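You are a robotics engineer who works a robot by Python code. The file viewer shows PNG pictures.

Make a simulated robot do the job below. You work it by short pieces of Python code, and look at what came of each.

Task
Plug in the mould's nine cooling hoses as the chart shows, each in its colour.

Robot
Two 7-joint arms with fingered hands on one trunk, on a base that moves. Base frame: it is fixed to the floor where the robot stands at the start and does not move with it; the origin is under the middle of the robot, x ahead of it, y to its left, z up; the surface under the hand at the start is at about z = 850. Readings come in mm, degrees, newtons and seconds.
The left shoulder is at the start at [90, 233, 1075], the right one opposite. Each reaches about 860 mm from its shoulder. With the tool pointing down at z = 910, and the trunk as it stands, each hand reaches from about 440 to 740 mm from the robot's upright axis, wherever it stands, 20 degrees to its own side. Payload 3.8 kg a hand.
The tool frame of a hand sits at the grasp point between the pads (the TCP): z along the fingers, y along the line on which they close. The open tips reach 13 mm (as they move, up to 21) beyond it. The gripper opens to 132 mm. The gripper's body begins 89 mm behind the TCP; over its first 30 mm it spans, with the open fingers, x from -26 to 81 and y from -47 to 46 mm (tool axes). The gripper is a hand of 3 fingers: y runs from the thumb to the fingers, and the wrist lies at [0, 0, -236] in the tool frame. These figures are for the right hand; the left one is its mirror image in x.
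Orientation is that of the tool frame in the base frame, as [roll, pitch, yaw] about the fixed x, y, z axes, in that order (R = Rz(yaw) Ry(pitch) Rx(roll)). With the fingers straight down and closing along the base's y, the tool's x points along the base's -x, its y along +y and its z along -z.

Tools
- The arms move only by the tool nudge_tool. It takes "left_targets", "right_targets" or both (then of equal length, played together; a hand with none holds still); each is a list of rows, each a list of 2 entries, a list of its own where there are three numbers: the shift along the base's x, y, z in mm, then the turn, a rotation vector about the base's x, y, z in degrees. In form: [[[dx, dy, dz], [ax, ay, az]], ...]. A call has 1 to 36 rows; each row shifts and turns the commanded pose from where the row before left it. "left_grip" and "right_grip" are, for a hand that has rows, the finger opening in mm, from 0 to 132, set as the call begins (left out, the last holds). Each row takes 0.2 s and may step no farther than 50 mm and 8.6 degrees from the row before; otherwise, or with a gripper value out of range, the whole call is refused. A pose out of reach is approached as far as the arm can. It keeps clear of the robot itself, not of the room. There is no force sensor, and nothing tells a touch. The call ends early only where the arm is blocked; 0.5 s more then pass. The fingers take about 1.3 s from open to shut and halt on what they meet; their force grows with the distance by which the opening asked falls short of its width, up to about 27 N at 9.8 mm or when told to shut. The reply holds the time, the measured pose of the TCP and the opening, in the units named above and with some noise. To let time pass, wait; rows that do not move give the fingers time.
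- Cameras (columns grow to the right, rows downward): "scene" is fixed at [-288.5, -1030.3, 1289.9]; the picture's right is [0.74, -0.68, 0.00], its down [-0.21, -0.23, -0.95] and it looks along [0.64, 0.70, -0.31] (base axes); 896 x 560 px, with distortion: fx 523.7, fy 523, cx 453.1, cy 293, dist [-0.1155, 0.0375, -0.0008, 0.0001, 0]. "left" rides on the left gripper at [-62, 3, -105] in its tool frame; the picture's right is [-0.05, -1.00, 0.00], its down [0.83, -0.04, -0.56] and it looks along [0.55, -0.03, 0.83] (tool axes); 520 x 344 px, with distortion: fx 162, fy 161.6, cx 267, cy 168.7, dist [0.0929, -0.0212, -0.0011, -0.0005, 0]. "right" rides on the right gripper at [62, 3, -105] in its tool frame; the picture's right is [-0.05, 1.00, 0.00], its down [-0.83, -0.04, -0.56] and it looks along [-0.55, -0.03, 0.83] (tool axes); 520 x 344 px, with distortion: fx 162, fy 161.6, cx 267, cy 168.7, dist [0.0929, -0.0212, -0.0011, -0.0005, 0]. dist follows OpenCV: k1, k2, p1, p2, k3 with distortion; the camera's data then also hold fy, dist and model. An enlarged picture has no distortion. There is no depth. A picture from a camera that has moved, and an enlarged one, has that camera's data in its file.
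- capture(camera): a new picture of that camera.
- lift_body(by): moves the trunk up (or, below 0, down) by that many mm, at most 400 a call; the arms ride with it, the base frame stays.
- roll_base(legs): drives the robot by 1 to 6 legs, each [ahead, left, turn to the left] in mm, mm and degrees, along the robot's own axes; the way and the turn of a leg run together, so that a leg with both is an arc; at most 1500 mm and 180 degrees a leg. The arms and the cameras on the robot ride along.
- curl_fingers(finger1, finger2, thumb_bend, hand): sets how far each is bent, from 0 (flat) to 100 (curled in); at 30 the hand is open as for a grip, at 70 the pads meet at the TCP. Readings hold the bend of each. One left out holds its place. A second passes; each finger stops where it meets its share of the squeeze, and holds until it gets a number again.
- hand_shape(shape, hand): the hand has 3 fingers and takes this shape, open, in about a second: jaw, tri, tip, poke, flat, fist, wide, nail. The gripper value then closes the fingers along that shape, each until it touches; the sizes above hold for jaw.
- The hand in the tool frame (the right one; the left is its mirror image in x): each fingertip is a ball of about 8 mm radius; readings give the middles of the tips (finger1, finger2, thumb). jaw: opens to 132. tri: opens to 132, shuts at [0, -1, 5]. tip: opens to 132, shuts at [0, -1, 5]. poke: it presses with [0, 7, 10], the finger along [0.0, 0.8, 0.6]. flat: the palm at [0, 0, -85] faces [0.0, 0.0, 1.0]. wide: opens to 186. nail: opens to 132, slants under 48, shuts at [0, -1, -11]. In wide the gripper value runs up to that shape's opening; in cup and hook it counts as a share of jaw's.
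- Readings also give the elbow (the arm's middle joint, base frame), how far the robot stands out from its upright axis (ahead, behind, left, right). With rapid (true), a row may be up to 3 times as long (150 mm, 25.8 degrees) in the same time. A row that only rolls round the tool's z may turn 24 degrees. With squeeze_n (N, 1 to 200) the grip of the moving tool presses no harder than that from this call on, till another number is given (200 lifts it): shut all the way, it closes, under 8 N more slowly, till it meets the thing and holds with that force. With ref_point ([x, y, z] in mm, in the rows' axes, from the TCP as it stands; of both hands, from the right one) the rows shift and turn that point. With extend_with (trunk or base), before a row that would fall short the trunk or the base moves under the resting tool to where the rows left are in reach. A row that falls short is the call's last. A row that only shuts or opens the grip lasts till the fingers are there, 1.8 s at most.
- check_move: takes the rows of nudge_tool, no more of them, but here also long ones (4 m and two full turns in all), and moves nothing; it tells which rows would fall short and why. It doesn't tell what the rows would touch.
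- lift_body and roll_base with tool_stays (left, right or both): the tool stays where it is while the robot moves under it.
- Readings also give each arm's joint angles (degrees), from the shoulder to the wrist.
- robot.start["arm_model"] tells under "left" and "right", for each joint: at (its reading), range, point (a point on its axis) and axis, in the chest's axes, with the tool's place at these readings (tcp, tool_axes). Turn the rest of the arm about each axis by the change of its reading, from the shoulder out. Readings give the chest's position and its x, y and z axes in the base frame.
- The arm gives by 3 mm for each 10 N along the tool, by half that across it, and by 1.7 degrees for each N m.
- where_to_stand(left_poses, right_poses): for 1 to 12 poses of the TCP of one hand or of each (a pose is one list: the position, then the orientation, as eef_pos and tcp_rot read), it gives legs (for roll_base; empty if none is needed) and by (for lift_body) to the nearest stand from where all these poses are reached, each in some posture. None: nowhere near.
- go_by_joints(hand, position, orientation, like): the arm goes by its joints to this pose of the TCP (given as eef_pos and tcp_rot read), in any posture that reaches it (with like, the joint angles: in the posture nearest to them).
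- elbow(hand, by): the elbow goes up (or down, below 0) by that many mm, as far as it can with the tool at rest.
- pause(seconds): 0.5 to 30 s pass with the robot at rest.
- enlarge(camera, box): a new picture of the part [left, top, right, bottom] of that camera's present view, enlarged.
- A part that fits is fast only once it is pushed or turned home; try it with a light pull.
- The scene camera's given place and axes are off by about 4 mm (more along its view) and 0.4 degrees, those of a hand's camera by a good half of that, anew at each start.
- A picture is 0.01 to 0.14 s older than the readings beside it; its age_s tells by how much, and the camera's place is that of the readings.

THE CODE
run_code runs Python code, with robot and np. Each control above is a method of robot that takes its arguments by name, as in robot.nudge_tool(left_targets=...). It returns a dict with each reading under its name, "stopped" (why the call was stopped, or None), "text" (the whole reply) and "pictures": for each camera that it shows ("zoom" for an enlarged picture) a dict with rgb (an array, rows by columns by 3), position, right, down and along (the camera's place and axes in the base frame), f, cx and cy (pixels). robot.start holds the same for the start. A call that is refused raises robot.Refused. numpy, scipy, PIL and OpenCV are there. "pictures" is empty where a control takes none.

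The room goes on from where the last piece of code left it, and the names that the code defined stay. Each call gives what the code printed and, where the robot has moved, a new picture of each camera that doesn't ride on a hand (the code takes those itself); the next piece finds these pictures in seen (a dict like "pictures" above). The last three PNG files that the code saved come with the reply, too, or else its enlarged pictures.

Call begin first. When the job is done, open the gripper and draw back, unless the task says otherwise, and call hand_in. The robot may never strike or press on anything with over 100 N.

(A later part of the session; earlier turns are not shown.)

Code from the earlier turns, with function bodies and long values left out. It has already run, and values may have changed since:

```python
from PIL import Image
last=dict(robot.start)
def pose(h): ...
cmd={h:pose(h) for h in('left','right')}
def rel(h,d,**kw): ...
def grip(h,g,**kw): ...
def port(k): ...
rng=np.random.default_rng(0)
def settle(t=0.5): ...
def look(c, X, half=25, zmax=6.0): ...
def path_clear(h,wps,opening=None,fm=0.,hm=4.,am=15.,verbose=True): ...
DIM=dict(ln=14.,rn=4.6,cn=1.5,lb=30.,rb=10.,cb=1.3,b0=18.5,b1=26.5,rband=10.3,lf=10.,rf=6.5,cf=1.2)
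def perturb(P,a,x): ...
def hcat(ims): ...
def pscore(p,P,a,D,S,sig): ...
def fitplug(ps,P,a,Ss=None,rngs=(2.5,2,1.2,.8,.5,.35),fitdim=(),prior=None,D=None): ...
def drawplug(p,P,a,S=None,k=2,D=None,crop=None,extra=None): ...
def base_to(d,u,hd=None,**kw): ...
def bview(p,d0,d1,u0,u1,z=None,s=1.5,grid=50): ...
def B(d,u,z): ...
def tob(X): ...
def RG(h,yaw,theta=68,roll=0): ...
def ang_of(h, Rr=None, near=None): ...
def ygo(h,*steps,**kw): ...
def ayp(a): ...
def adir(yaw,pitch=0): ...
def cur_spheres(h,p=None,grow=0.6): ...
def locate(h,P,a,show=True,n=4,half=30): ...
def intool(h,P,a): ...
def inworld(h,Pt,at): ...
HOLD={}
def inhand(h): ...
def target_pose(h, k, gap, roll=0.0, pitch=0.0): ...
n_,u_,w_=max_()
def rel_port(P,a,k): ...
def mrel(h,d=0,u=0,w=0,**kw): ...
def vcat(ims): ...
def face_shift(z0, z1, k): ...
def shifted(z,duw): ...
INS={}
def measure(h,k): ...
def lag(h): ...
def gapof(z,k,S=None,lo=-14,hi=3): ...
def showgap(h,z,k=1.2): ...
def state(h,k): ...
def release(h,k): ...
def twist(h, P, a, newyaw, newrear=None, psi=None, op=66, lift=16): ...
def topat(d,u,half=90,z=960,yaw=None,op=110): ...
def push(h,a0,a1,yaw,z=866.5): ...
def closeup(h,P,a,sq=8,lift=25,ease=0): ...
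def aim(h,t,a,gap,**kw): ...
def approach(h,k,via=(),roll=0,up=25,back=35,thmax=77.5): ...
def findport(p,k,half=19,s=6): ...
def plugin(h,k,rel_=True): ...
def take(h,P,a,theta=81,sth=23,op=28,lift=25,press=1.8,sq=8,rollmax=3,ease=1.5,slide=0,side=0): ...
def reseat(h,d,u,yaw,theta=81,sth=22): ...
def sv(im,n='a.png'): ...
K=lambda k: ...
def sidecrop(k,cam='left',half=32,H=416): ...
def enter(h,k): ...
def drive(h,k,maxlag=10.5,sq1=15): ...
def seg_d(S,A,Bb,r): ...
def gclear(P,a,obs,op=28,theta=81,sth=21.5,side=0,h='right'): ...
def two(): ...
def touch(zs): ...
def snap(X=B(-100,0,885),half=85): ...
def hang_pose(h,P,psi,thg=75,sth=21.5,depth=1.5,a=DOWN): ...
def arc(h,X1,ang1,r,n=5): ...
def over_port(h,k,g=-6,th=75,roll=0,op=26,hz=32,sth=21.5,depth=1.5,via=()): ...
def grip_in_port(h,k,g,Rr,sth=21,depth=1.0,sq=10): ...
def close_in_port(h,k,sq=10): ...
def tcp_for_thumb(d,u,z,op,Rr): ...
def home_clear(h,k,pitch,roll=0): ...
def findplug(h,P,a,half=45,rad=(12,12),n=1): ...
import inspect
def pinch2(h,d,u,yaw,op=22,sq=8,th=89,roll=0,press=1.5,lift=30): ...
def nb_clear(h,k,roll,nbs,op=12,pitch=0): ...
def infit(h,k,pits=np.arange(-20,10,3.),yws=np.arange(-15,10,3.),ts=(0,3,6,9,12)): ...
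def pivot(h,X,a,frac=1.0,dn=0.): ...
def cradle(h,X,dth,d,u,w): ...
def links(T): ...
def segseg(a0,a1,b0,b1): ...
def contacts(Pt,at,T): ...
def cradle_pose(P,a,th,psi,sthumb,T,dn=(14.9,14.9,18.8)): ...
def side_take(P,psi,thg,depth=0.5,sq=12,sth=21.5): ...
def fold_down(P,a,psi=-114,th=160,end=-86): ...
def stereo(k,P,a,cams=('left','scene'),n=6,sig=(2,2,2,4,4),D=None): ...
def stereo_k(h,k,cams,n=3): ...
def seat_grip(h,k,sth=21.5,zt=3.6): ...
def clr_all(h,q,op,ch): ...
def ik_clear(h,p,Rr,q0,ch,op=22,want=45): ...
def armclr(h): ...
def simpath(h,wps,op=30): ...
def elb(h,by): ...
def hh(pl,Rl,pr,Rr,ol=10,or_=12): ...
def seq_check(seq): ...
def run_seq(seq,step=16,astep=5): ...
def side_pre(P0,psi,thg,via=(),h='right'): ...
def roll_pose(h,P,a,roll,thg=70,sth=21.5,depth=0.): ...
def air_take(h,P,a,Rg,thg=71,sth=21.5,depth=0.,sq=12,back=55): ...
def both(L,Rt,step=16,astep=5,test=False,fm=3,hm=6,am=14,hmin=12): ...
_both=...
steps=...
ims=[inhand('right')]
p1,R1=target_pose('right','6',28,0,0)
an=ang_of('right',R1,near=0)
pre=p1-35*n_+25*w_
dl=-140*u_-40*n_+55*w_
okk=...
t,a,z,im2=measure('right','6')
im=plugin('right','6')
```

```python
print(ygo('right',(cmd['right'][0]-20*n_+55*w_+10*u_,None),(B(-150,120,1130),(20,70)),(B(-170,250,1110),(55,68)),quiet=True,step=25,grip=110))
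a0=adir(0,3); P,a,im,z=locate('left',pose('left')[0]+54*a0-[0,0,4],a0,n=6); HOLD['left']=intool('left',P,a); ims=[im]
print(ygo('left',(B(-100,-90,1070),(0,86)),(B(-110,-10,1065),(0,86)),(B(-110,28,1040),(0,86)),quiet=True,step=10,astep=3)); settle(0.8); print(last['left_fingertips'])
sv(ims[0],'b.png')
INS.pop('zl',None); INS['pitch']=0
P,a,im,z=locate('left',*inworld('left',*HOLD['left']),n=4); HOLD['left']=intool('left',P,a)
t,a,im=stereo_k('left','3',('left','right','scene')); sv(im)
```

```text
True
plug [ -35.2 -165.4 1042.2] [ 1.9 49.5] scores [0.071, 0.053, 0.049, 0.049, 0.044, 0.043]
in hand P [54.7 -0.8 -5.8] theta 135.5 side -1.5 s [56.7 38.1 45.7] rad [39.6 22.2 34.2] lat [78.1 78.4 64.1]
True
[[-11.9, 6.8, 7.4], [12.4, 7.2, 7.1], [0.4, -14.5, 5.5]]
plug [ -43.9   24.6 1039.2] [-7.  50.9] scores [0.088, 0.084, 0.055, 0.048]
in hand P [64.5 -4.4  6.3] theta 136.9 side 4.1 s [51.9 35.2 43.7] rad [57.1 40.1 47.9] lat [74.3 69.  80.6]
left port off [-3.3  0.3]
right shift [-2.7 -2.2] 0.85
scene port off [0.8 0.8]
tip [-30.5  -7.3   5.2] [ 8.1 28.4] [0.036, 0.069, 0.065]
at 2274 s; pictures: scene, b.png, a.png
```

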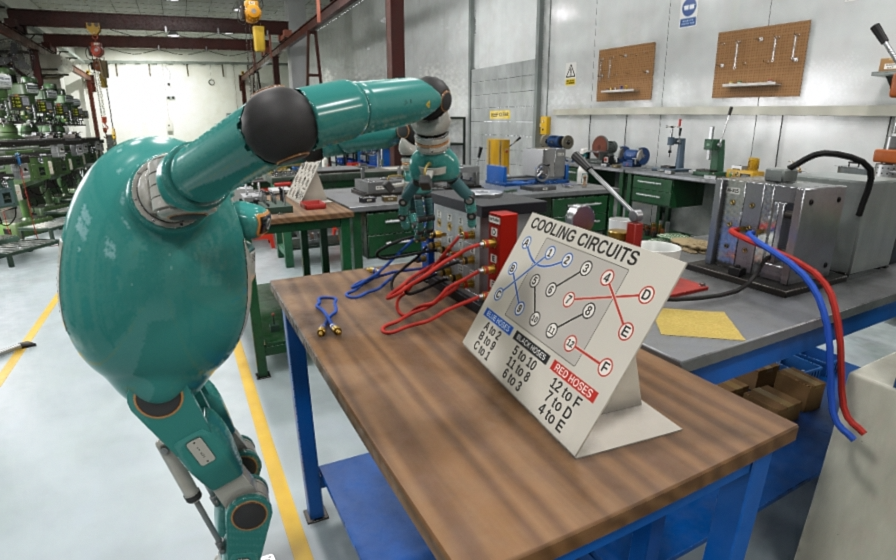

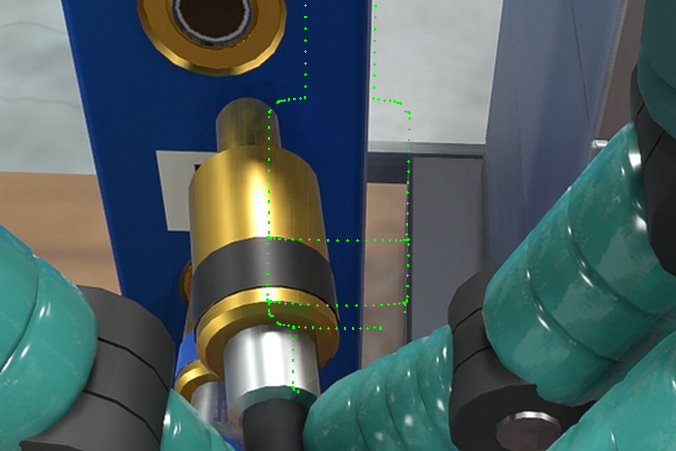

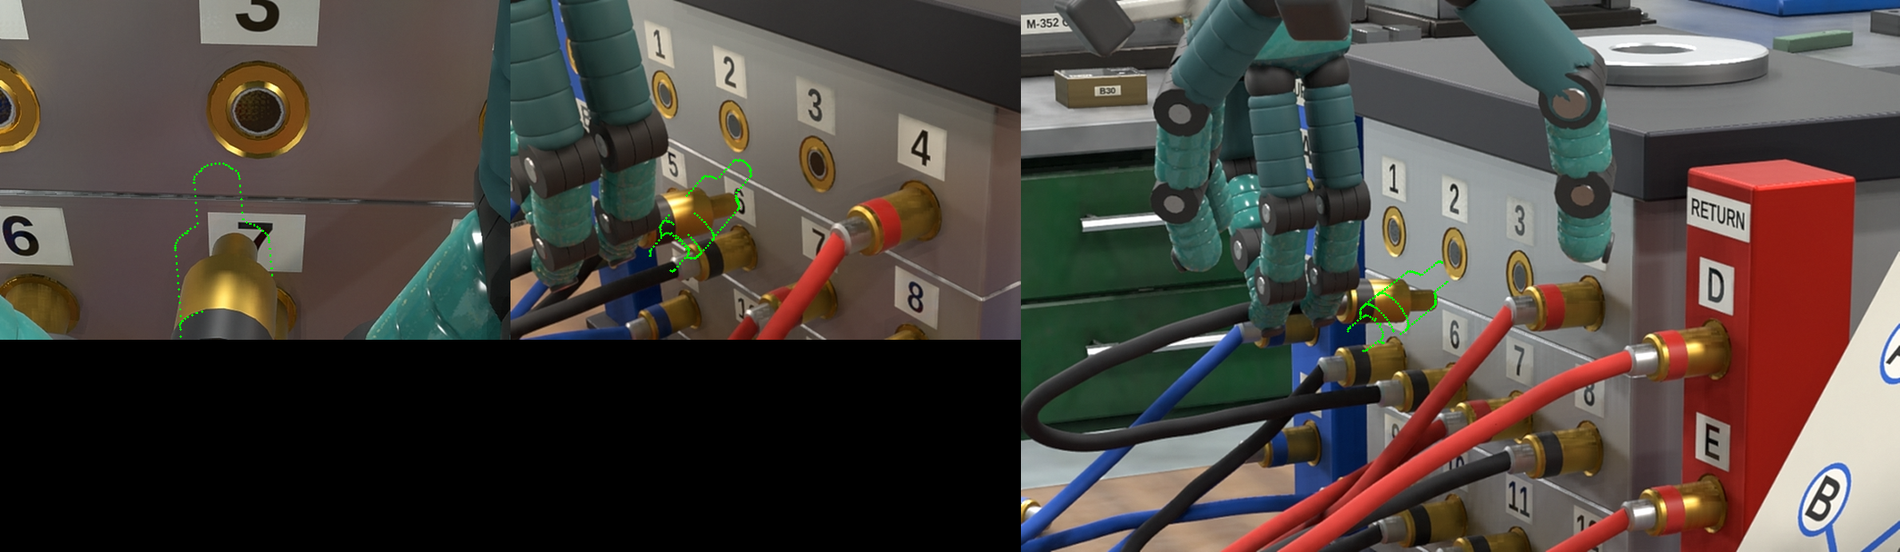

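```python
def stereo_k(h,k,cams,n=3,sig=(1.5,1.5,1.5,3,3),guess_=None):
    P,a=inworld(h,*HOLD[h]) if guess_ is None else guess_; zs=[]; Sall=np.vstack([cur_spheres('left'),cur_spheres('right')]); ref=INS.setdefault('ref',{})
    for c in cams:
        z=look(c,(P-14*a+port(k)+8*w_)/2,max(36,0.45*np.linalg.norm(P-38*a-port(k))))
        if c not in ref:
            r=findport(z,k)
            if r is not None: z=shifted(z,r[1]); ref[c]=(z,r[1]); print(c,'port off',r[1])
        elif c=='scene': z=shifted(z,ref[c][1])
        else:
            sh,sc=face_shift(ref[c][0],z,k); z=shifted(z,sh if sc>0.6 else ref[c][1]); print(c,'shift',sh,round(float(sc),2),end='; ')
        z['rings']=True; zs.append(z)
    res=[]
    for i in range(n):
        P2,a2=fitplug(zs,*perturb(P,a,rng.normal(size=5)*sig*(i>0)),Ss=[Sall]*len(zs),rngs=(4,3,2,1.2,.8,.5,.35)); res.append((sum(pscore(z,P2,a2,DIM,Sall,1.) for z in zs),P2,a2))
    s,P,a=max(res,key=lambda t:t[0]); t,an=rel_port(P,a,k); print('tip',t,an,[round(float(pscore(z,P,a,DIM,Sall,1.)),3) for z in zs]); p,Rr=pose(h); HOLD[h]=((P-p)@Rr,a@Rr)
    return t,a,hcat([drawplug(z,P,a,Sall,k=1.1).rotate(0 if c=='scene' else 180) for z,c in zip(zs,cams)])
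INS['ref']={}
a0=adir(2,-6); t,a,im=stereo_k('left','3',('left','right','scene'),n=10,sig=(3,3,3,4,4),guess_=(pose('left')[0]+54*a0-[0,0,4]-3*u_,a0)); sv(im)
```

```text
left port off [-3.3  0.3]
right port off [-2.7 -2.2]
scene port off [0.7 0.8]
tip [-39.4  -2.9  -6.6] [-1.4 -4.7] [0.249, 0.297, 0.286]
at 2274 s; pictures: a.png
```

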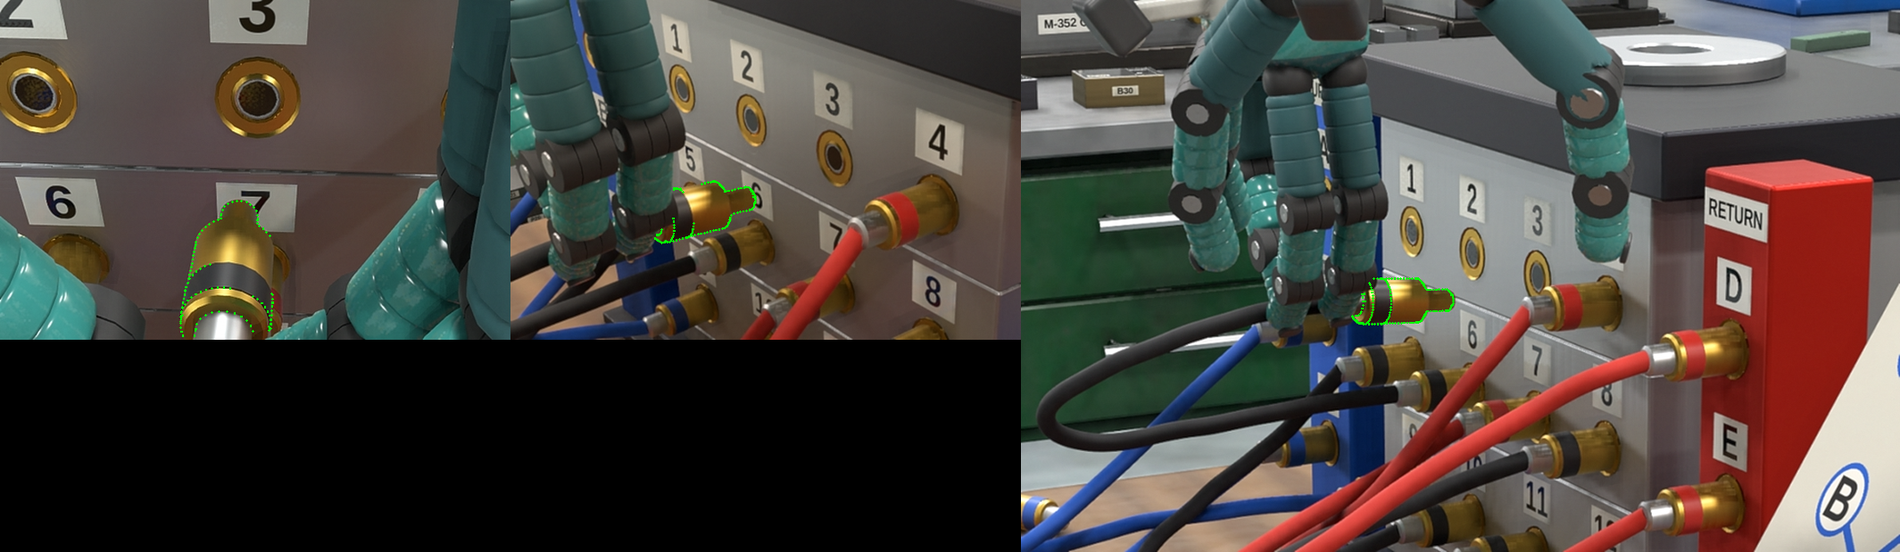

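```python
def start_nipple(h,k,t,a,cams):
    INS['pitch']=0
    for gap in (16,):
        aim(h,t,a,gap); settle(0.7); t,a,im=stereo_k(h,k,cams)
    if np.abs(ayp(a)).max()>1.5: aim(h,t,a,9); settle(0.7); t,a,im=stereo_k(h,k,cams)
    mrel(h,-3-t[0],-t[1],-t[2],step=4); settle(0.7); t,a,im=stereo_k(h,k,cams)
    for i in range(2):
        if np.abs(t[1:]).max()<0.9: break
        mrel(h,0,-t[1]*0.7,-t[2]*0.7,step=4); settle(0.7); t,a,im=stereo_k(h,k,cams)
    if np.abs(t[1:]).max()>1.3: print('NOT CENTRED'); return t,a,im
    for st in (5.5-t[0],3.5,2.5,2):
        t0=t[0]; mrel(h,st,0,0,step=2.5); settle(0.6); t,a,im=stereo_k(h,k,cams)
        if t[0]<t0+st-3.5 or t[0]>8.5 or np.abs(ayp(a)).max()>5: break
    return t,a,im
print(path_clear('left',[(cmd['left'][0]+50*n_+[0,0,6],RG('left',0,81))],0,5,5,15))
t,a,im=start_nipple('left','3',t,a,('left','right','scene')); sv(im); print(last['left_fingertips'])
```

```text
True
left shift [-2.7 -1.7] 0.99; right shift [-2.7 -2.2] 0.99; tip [-16.   -0.6  -0.6] [ 0.3 -0.7] [0.235, 0.309, 0.29]
left shift [-2.8 -0.2] 0.99; right shift [-2.8 -2.2] 0.99; tip [-3.2 -0.3 -0.5] [ 0.9 -1.1] [0.23, 0.301, 0.302]
left shift [-2.5 -1.5] 0.98; right shift [-2.8 -2.3] 0.97; tip [ 3.5 -0.5  0.3] [ 1.4 -0.6] [0.238, 0.22, 0.293]
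left shift [-3.5 -2. ] 0.96; right shift [-2.7 -2.2] 0.95; tip [ 7.  -0.7  0.4] [ 2.7 -0.8] [0.227, 0.161, 0.237]
left shift [-3.5  1. ] 0.96; right shift [-1.2 -1.2] 0.86; tip [ 7.5 -1.4  0.3] [ 4.4 -1.1] [0.214, 0.157, 0.22]
left shift [-2.5  0.2] 0.96; right shift [-1.  -1.2] 0.73; tip [ 8.2 -1.3  0.7] [ 4.8 -0.1] [0.22, 0.128, 0.196]
[[-11.5, 7.9, 7.5], [11.5, 6.9, 6.6], [0.4, -14.5, 5.5]]
at 2287 s; pictures: scene, a.png
```

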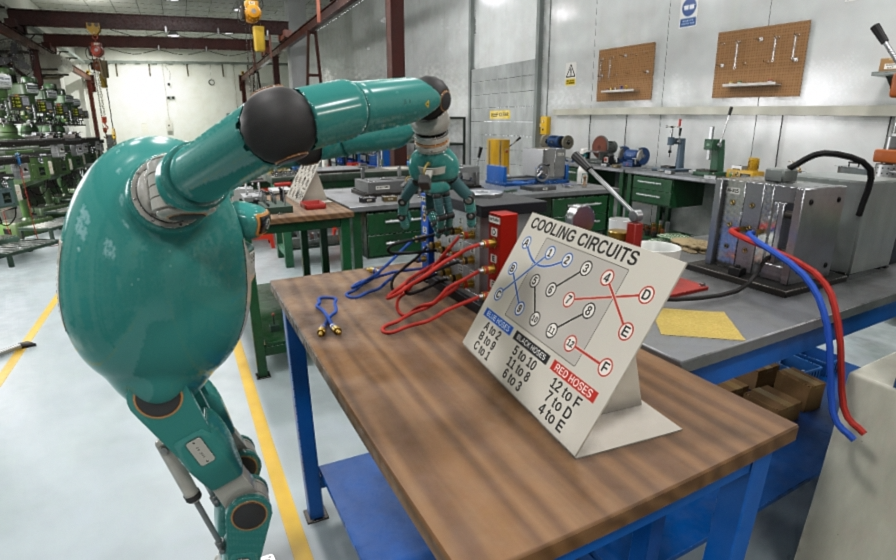

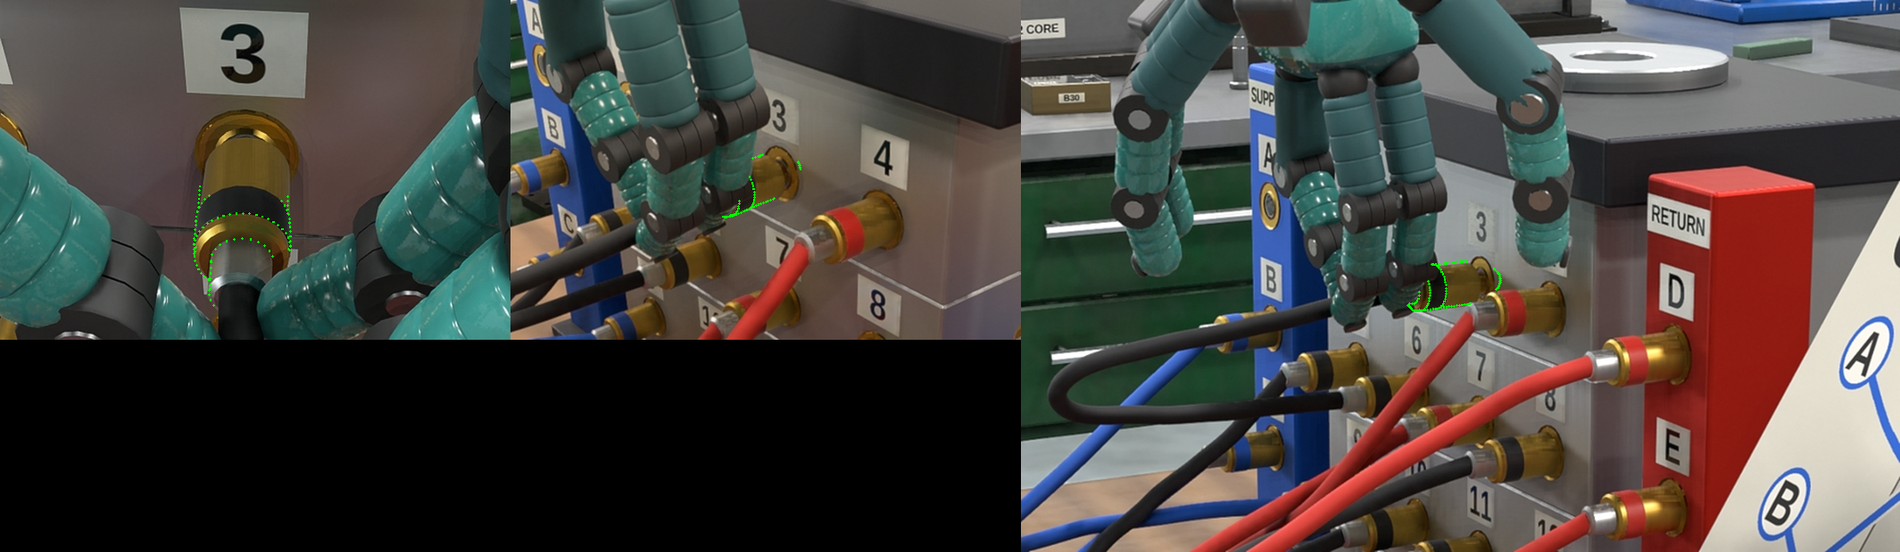

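```python
mrel('left',0.5,-2,-1.5,step=2); settle(); t,a,im=stereo_k('left','3',('left','scene'))
for g in (8,16,30): grip('left',g,squeeze_n=200)
settle(); ims=[sidecrop('3','right',half=40)]
print(ygo('left',(cmd['left'][0]-12*n_+55*w_,None),(B(-170,-120,1120),(-30,75)),(B(-160,-270,1100),(-70,65,0)),step=25,quiet=True,grip=30))
ims+=[sidecrop('3','right',half=40),sidecrop('3')]; sv(hcat(ims),'b.png')
r=over_port('right','3',g=-6,th=70,roll=-3,op=24,depth=0.5,via=[(B(-170,120,1130),(10,70))])
if r: g,Rr,im=r; sv(im)
```

```text
left shift [-1.7 -1.7] 0.96; tip [ 8.7 -0.1  1. ] [1.1 1.6] [0.25, 0.193]
left open 8.8 [[-11.8, 13.0, 5.5], [12.0, 12.4, 4.7], [-0.1, -13.7, 3.7]]
left open 16.5 [[-12.4, 15.9, 5.2], [12.0, 15.3, 4.5], [0.2, -16.8, 3.4]]
left open 28.3 [[-11.7, 21.9, 4.9], [11.3, 22.6, 5.4], [-0.7, -24.3, 4.6]]
True
gap -3.3 score 0.245 [-0.1  4.6] [ 0.2 -0.8]
at 2300 s; pictures: scene, b.png, a.png
```

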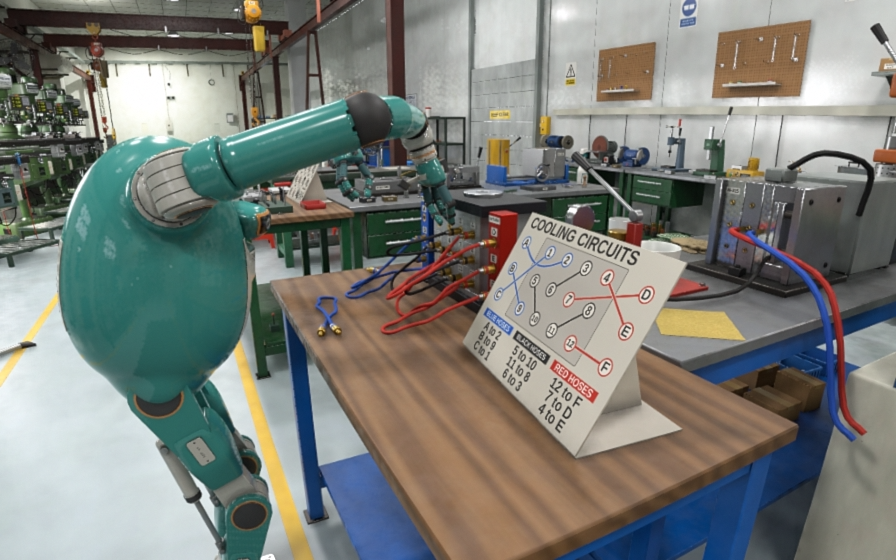

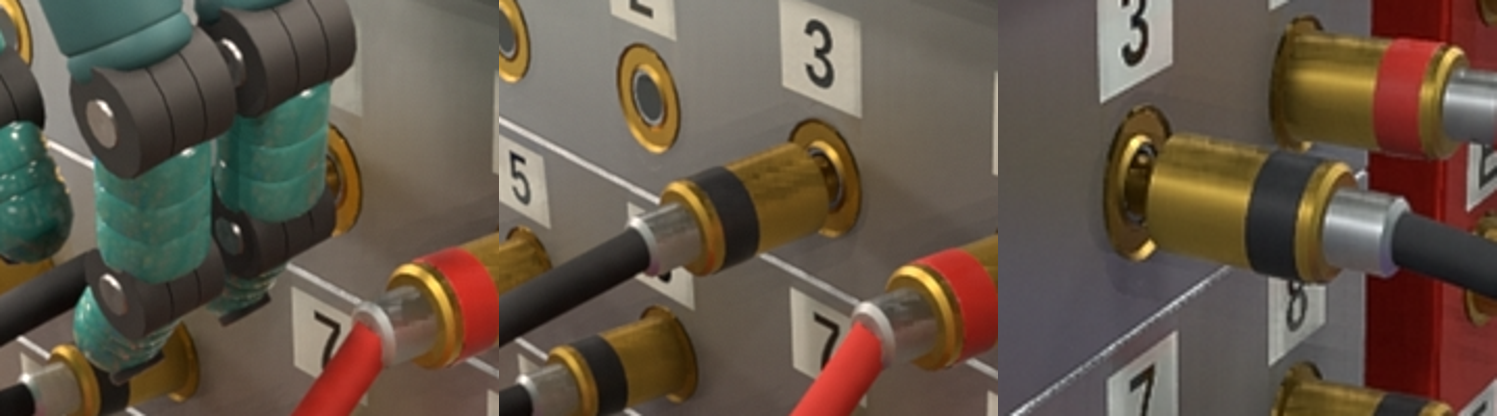

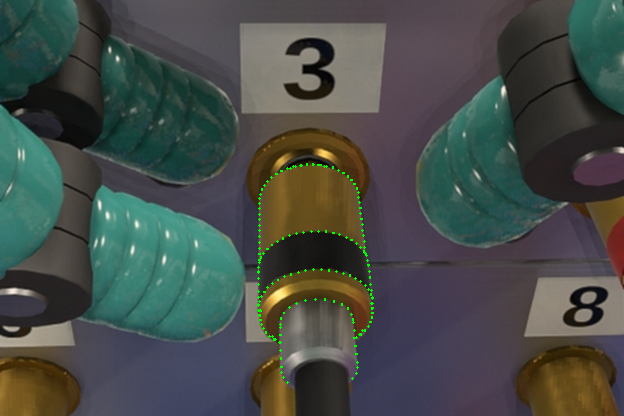

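```python
def sidegap(k,cam='left',ref=None):
    # gap of plug k from a side camera, with the free port or seated plug ref as the gauge
    z=look(cam,port(k)-16*n_,34); z['rings']=True; S=np.vstack([cur_spheres('left'),cur_spheres('right')]); off=np.zeros(2)
    if ref is not None:
        r=findport(look(cam,port(ref),30),ref)
        if r is not None: off=r[1]
    z=shifted(z,off); g,s,z=gapof(z,k,S); print('side gap',k,round(g,1),round(s,3),INS['tilt'],'off',off); return g
g=sidegap('3',ref='2')
if seat_grip('right','3',sth=23.0,zt=4.0):
    ims=[close_in_port('right','3',sq=12)]
    zw=look('right',port('2'),30); r=findport(zw,'2'); print('port 2 off',r[1] if r else None)
    ims.append(sidecrop('3')); sv(hcat(ims))
```

```text
side gap 3 0.2 0.266 [1.7 3.7] off [-2.   0.7]
 gap -3.2 0.247 off [ 0.5  0.4 35.5]
 gap -2.2 0.245 off [-1.4 -2.1  9.8]
 gap -3.4 0.235 off [-0.1  1.2 -2.1]
 gap -4.3 0.236 off [ 1.7  2.1 -0.9]
 gap -4.9 0.242 off [ 1.6 -2.3  0.6]
 gap -3.9 0.236 off [-1.2  0.7 -0.9]
right open 12.0 [[12.0, 9.6, 5.0], [-11.7, 17.0, 5.5], [-0.1, -13.7, 2.9]]
gap -3.5 0.223 [-1.2 -0.1] 11.4
in hand P [-24.1   0.3   9.3] theta 69.7 side -1.3 s [35.5 13.3 24.4] rad [11.9 16.4 14.8] lat [-44.8  -2.4  -8.8]
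weak port 9.070835 0.27247712
port 2 off None
at 2308 s; pictures: scene, a.png
```

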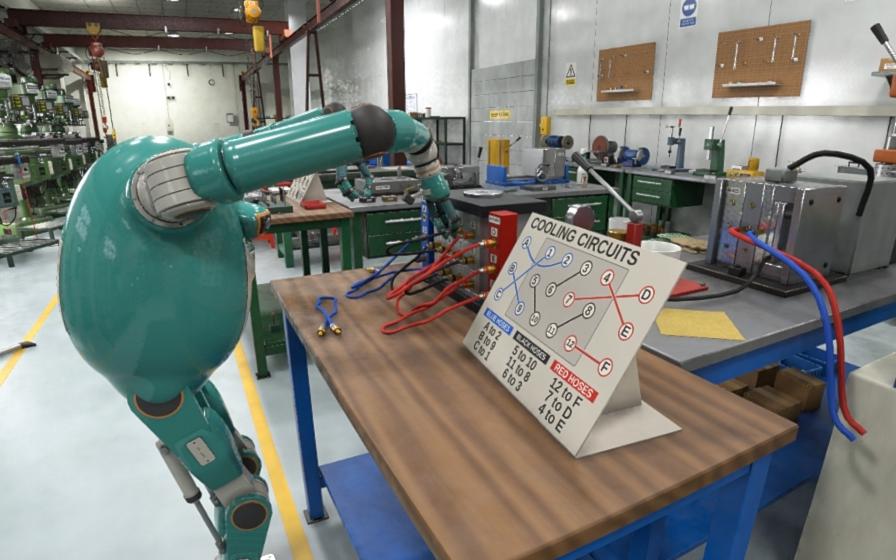

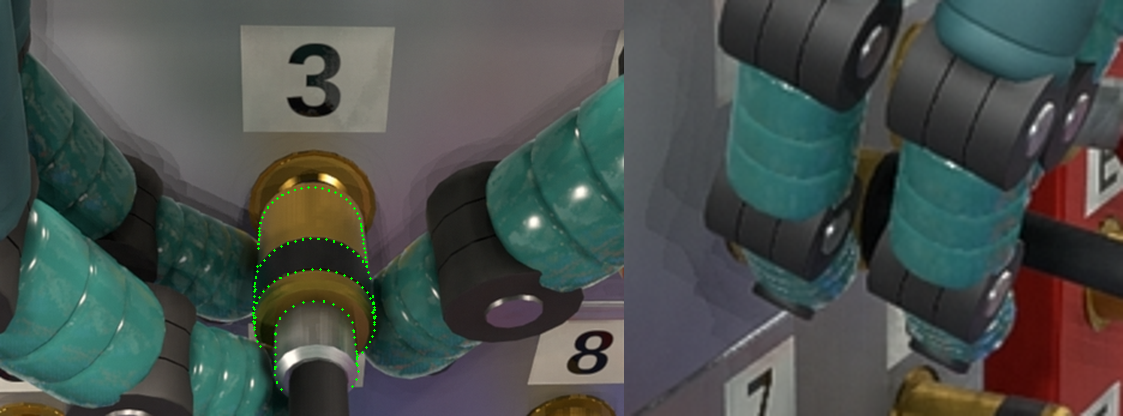

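```python
grip('right',22,squeeze_n=200); rel('right',-cmd['right'][1][:,2]*3.2+1.0*n_,step=2,quiet=True); settle()
ims=[close_in_port('right','3',sq=12)]; g0=INS['g']; h='right'; k='3'
grip(h,0,squeeze_n=15); full=False
for i,st in enumerate([3,2.5,2,2,2,2,2,1.5]):
    mrel(h,st,0,0,step=3); gp=INS['g']; t,g,s,l,z=state(h,k); INS['g']=g
    if last[h+'_opening']<4 or l[0]>10.5 or (g>g0+3.8 and l[0]>5 and g-gp<1): break
    if not full and l[0]>4.5 and g<g0+3.8: grip(h,0,squeeze_n=200); full=True
ims.append(showgap(h,z)); print('advance',g-g0)
if g-g0>3.8: ims.append(release(h,k))
sv(hcat(ims))
```

```text
right open 21.0 [[11.9, 17.5, 5.4], [-11.5, 19.1, 6.4], [0.2, -19.1, 3.6]]
right open 12.0 [[12.0, 12.0, 5.5], [-12.0, 16.0, 4.9], [0.0, -12.7, 4.5]]
gap -4.3 0.224 [-0.6  2.1] 11.7
in hand P [-24.    0.6   9.8] theta 72.0 side -0.9 s [35.7 13.1 24.2] rad [13.  15.2 13.9] lat [-33.2   3.4 -10. ]
right open 11.7 [[12.0, 12.0, 5.5], [-12.0, 16.0, 4.9], [0.0, -12.7, 4.5]]
track tip [10.1  0.   0.6] ang [-0.4  1.9] match 0.99
  gap -4.6 tilt [-1.   0.4] 0.223 lag [ 2.5  0.3 -0.2] open 11.5
track tip [11.2 -0.2  0.3] ang [-0.4  1.7] match 0.99
  gap -4.1 tilt [-1.8 -0.8] 0.225 lag [ 2.7  1.8 -1.4] open 11.2
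track tip [11.1 -0.6  0.5] ang [-0.3  1.6] match 0.98
  gap -4.8 tilt [-2.2 -0.9] 0.222 lag [ 4.7  2.5 -1.4] open 11.3
right open 11.5 [[12.0, 11.1, 5.5], [-11.6, 14.8, 5.1], [0.0, -11.6, 3.3]]
track tip [10.9 -0.6  0.1] ang [-0.3  1.6] match 0.98
  gap -4.9 tilt [-2.6 -1.5] 0.222 lag [ 7.2  1.3 -0.3] open 11.6
track tip [16.1 -0.1 -0.5] ang [-0.3  1.8] match 0.84
  gap 0.4 tilt [-2. -1.] 0.229 lag [ 6.1  1.1 -0.7] open 12.0
track tip [15.8 -0.1 -0.1] ang [-0.2  1.7] match 0.84
  gap -0.2 tilt [-2.  -1.4] 0.224 lag [ 7.7  1.  -0.9] open 12.0
advance 4.085708995644922
track tip [14.2  1.1  0.8] ang [-0.5  2.3] match 0.84
  gap 1.0 tilt [-0.7 -0.8] 0.224 lag [-3.  -0.4 -1. ] open 11.6
pull: moved [-1.1  0.9 -0.5]
right open 27.5 [[12.2, 21.6, 5.8], [-11.5, 21.7, 5.0], [0.4, -21.9, 4.1]]
SEATED gap 0.5 [-1.2 -1.3] 0.219 match 0.82
at 2322 s; pictures: scene, a.png
```

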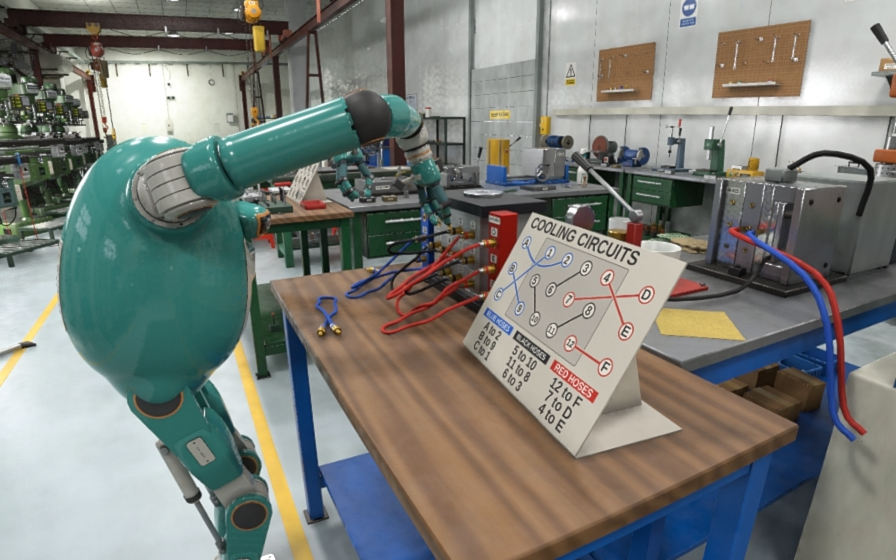

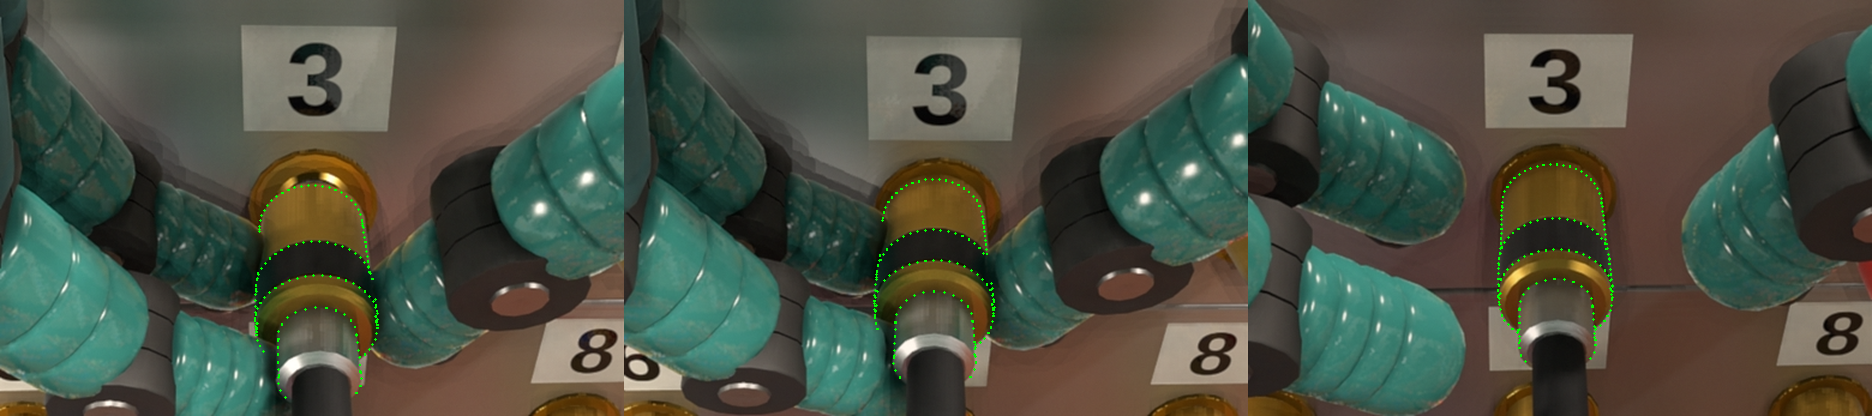

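```python
print(ygo('right',(cmd['right'][0]-25*n_+45*w_,None),(B(-240,180,1120),(0,80)),quiet=True))
sv(hcat([sidecrop(k) for k in ('3','6','5')]),'b.png')
print(ygo('left',(B(-175,-250,1050),(0,100)),quiet=True,grip=125)); settle()
pA=look('left',B(-200,-240,870),190); bview(pA,-420,0,-440,-20,z=859,s=2.1,grid=20).save('a.png')
ims=[]; snap(B(-200,-200,900),140); sv(ims[0].resize((1100,688)),'c.png')
```

```text
True
True
at 2328 s; pictures: scene, b.png, a.png, c.png
```

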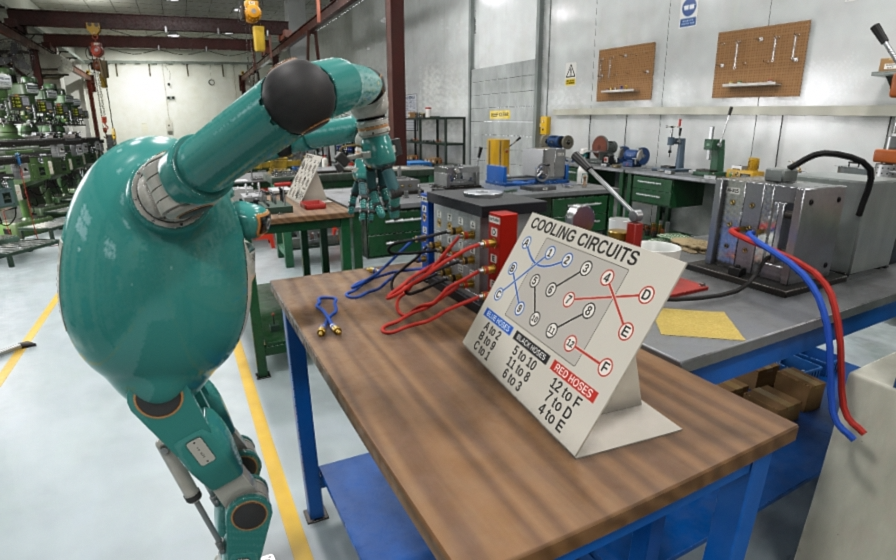

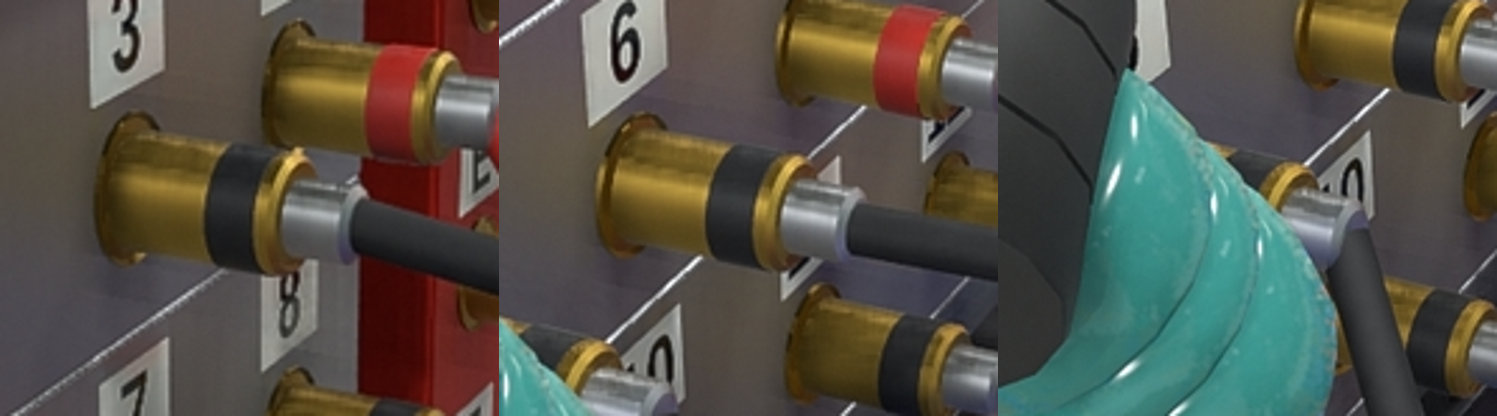

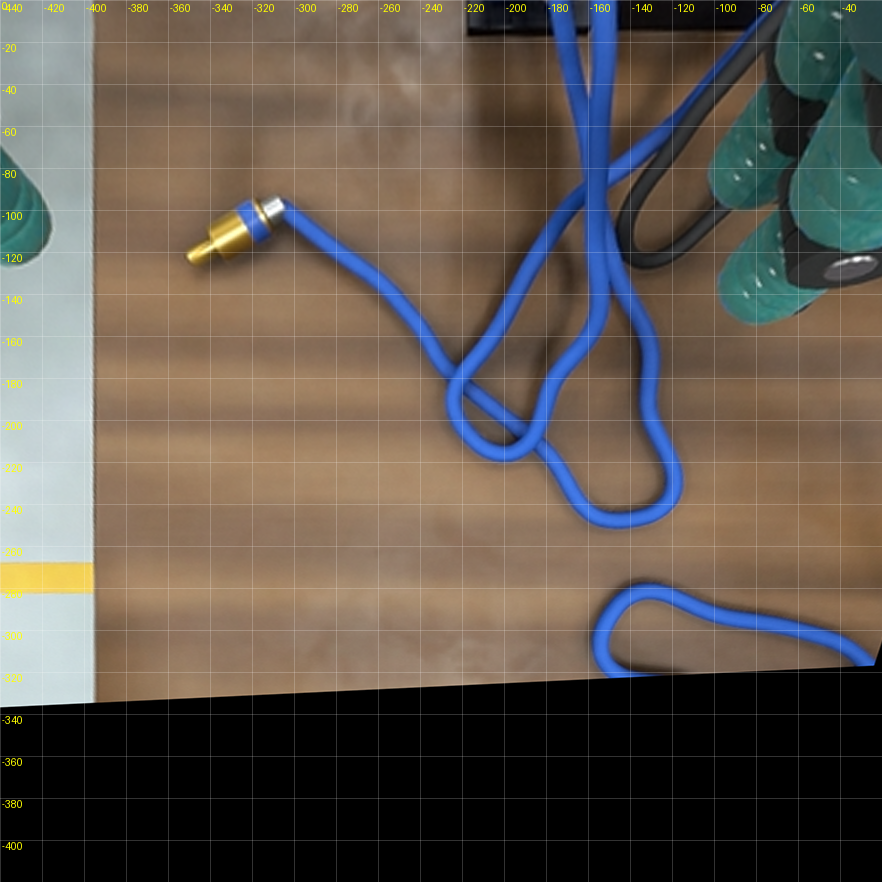

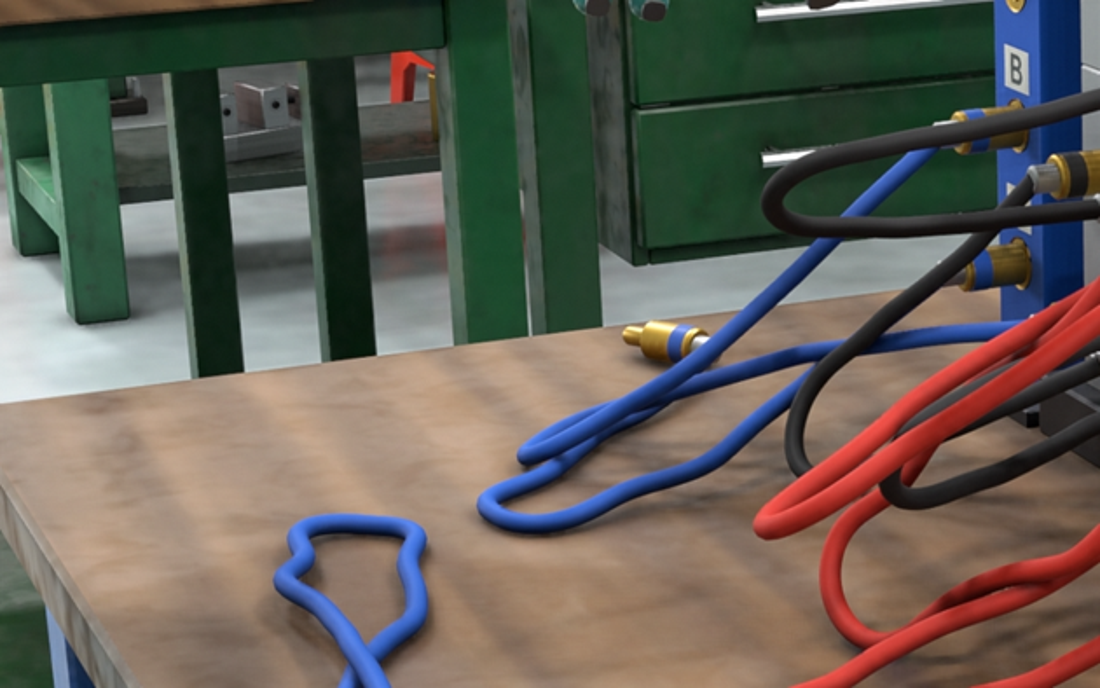

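```python
print(ygo('left',(B(-280,-330,1100),(30,100)),quiet=True),ygo('right',(B(-280,60,1120),(10,85)),quiet=True))
base_to(-645,-180)
print(ygo('left',(B(-280,-500,1050),(100,130)),grip=34,quiet=True))
print(ygo('right',(B(-220,-200,1090),(40,88)),(B(-135,-265,960),(47,89)),grip=22,quiet=True)); settle()
p=look('right',B(-120,-282,857),55); bview(p,-180,-70,-360,-220,z=856.5,s=4.5,grid=10).save('a.png'); print(last['right_joint angles'],last['left_joint angles'])
```

```text
True True
base [-642.3 -180.7] -15.0 [450.0, 280.0, 571.0, 482.0]
True
True
[106.6, 15.7, -84.6, 58.5, 101.5, -82.3, -73.6] [72.7, 111.4, -69.9, 114.5, 144.2, -61.0, 16.7]
at 2338 s; pictures: scene, a.png
```

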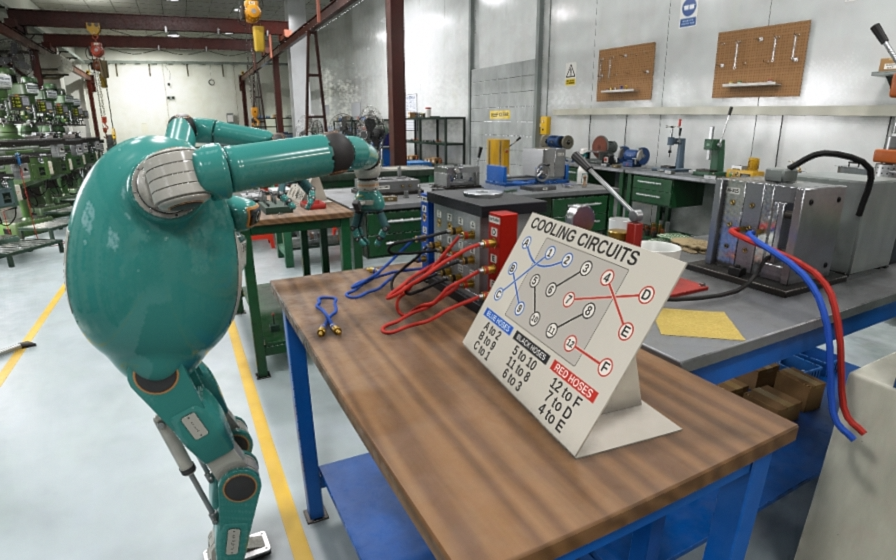

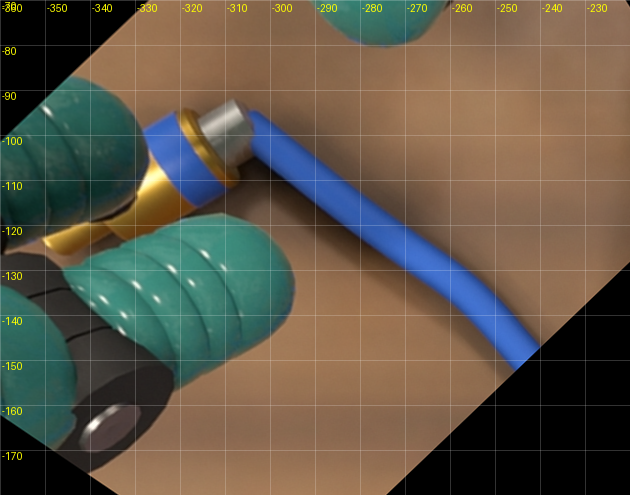

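```python
im=pinch2('right',-120,-276,54,op=19,sq=9,th=89,press=1.3,lift=22); sv(im)
```

```text
standing [1.4 0.5 1.7]
at [ 0.4 -1.7 -1.2] err [ 0.4 -1.7  0.1] [858.8 859.9 860.8]
right open 5.9 [[11.5, 11.2, 5.5], [-12.0, 10.5, 5.3], [0.4, -12.0, 4.4]]
[[11.3, 8.7, 7.8], [-11.9, 8.7, 5.7], [0.6, -12.6, 5.4]] [858.8 861.3 861.4] [-0.5 -1.9  2.8]
[[12.2, 10.2, 6.3], [-11.8, 9.7, 5.8], [0.2, -12.4, 6.6]]
at 2345 s; pictures: scene, a.png
```

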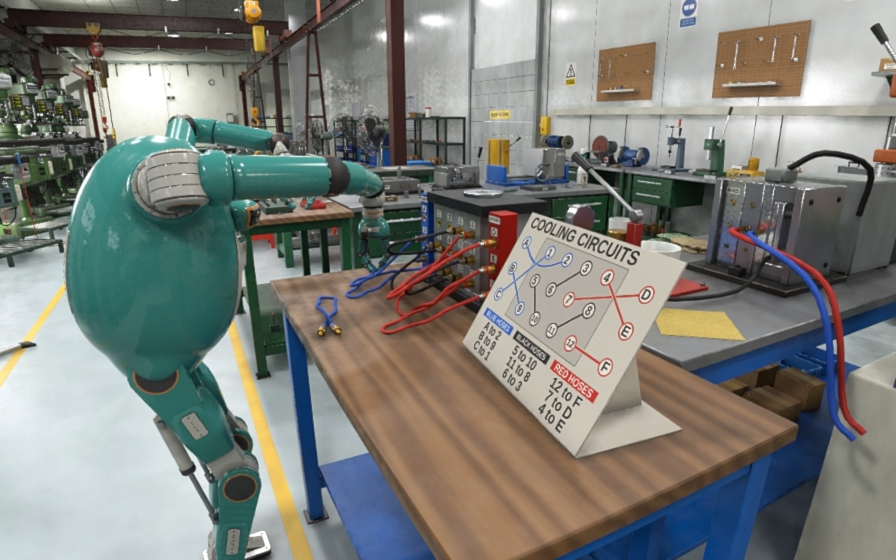

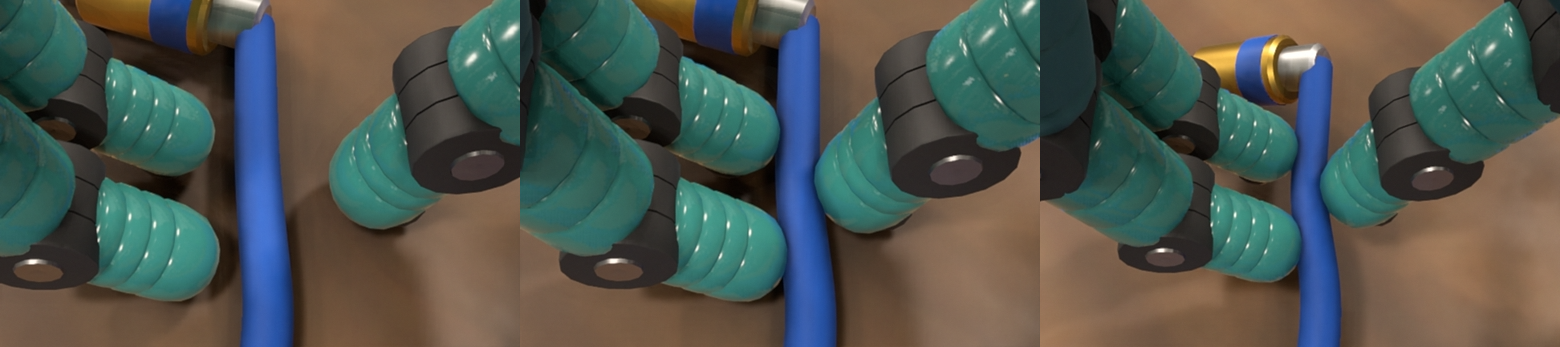

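```python
ims=[]
for st in ((B(-130,-278,922),(56,88)),(B(-210,-300,922),(78,88)),(B(-290,-285,925),(105,87))):
    if not ygo('right',st,quiet=True,step=8,astep=3): break
    snap(B(-220,-220,900),100); print(last['right_fingertips'])
sv(hcat(ims))
```

```text
[[12.2, 10.2, 6.3], [-11.8, 9.7, 5.8], [0.2, -12.4, 6.6]]
[[12.2, 10.2, 6.3], [-11.6, 8.7, 7.8], [0.2, -12.4, 6.6]]
[[12.2, 10.2, 6.3], [-11.6, 8.7, 7.8], [0.2, -12.4, 6.6]]
at 2357 s; pictures: scene, a.png
```

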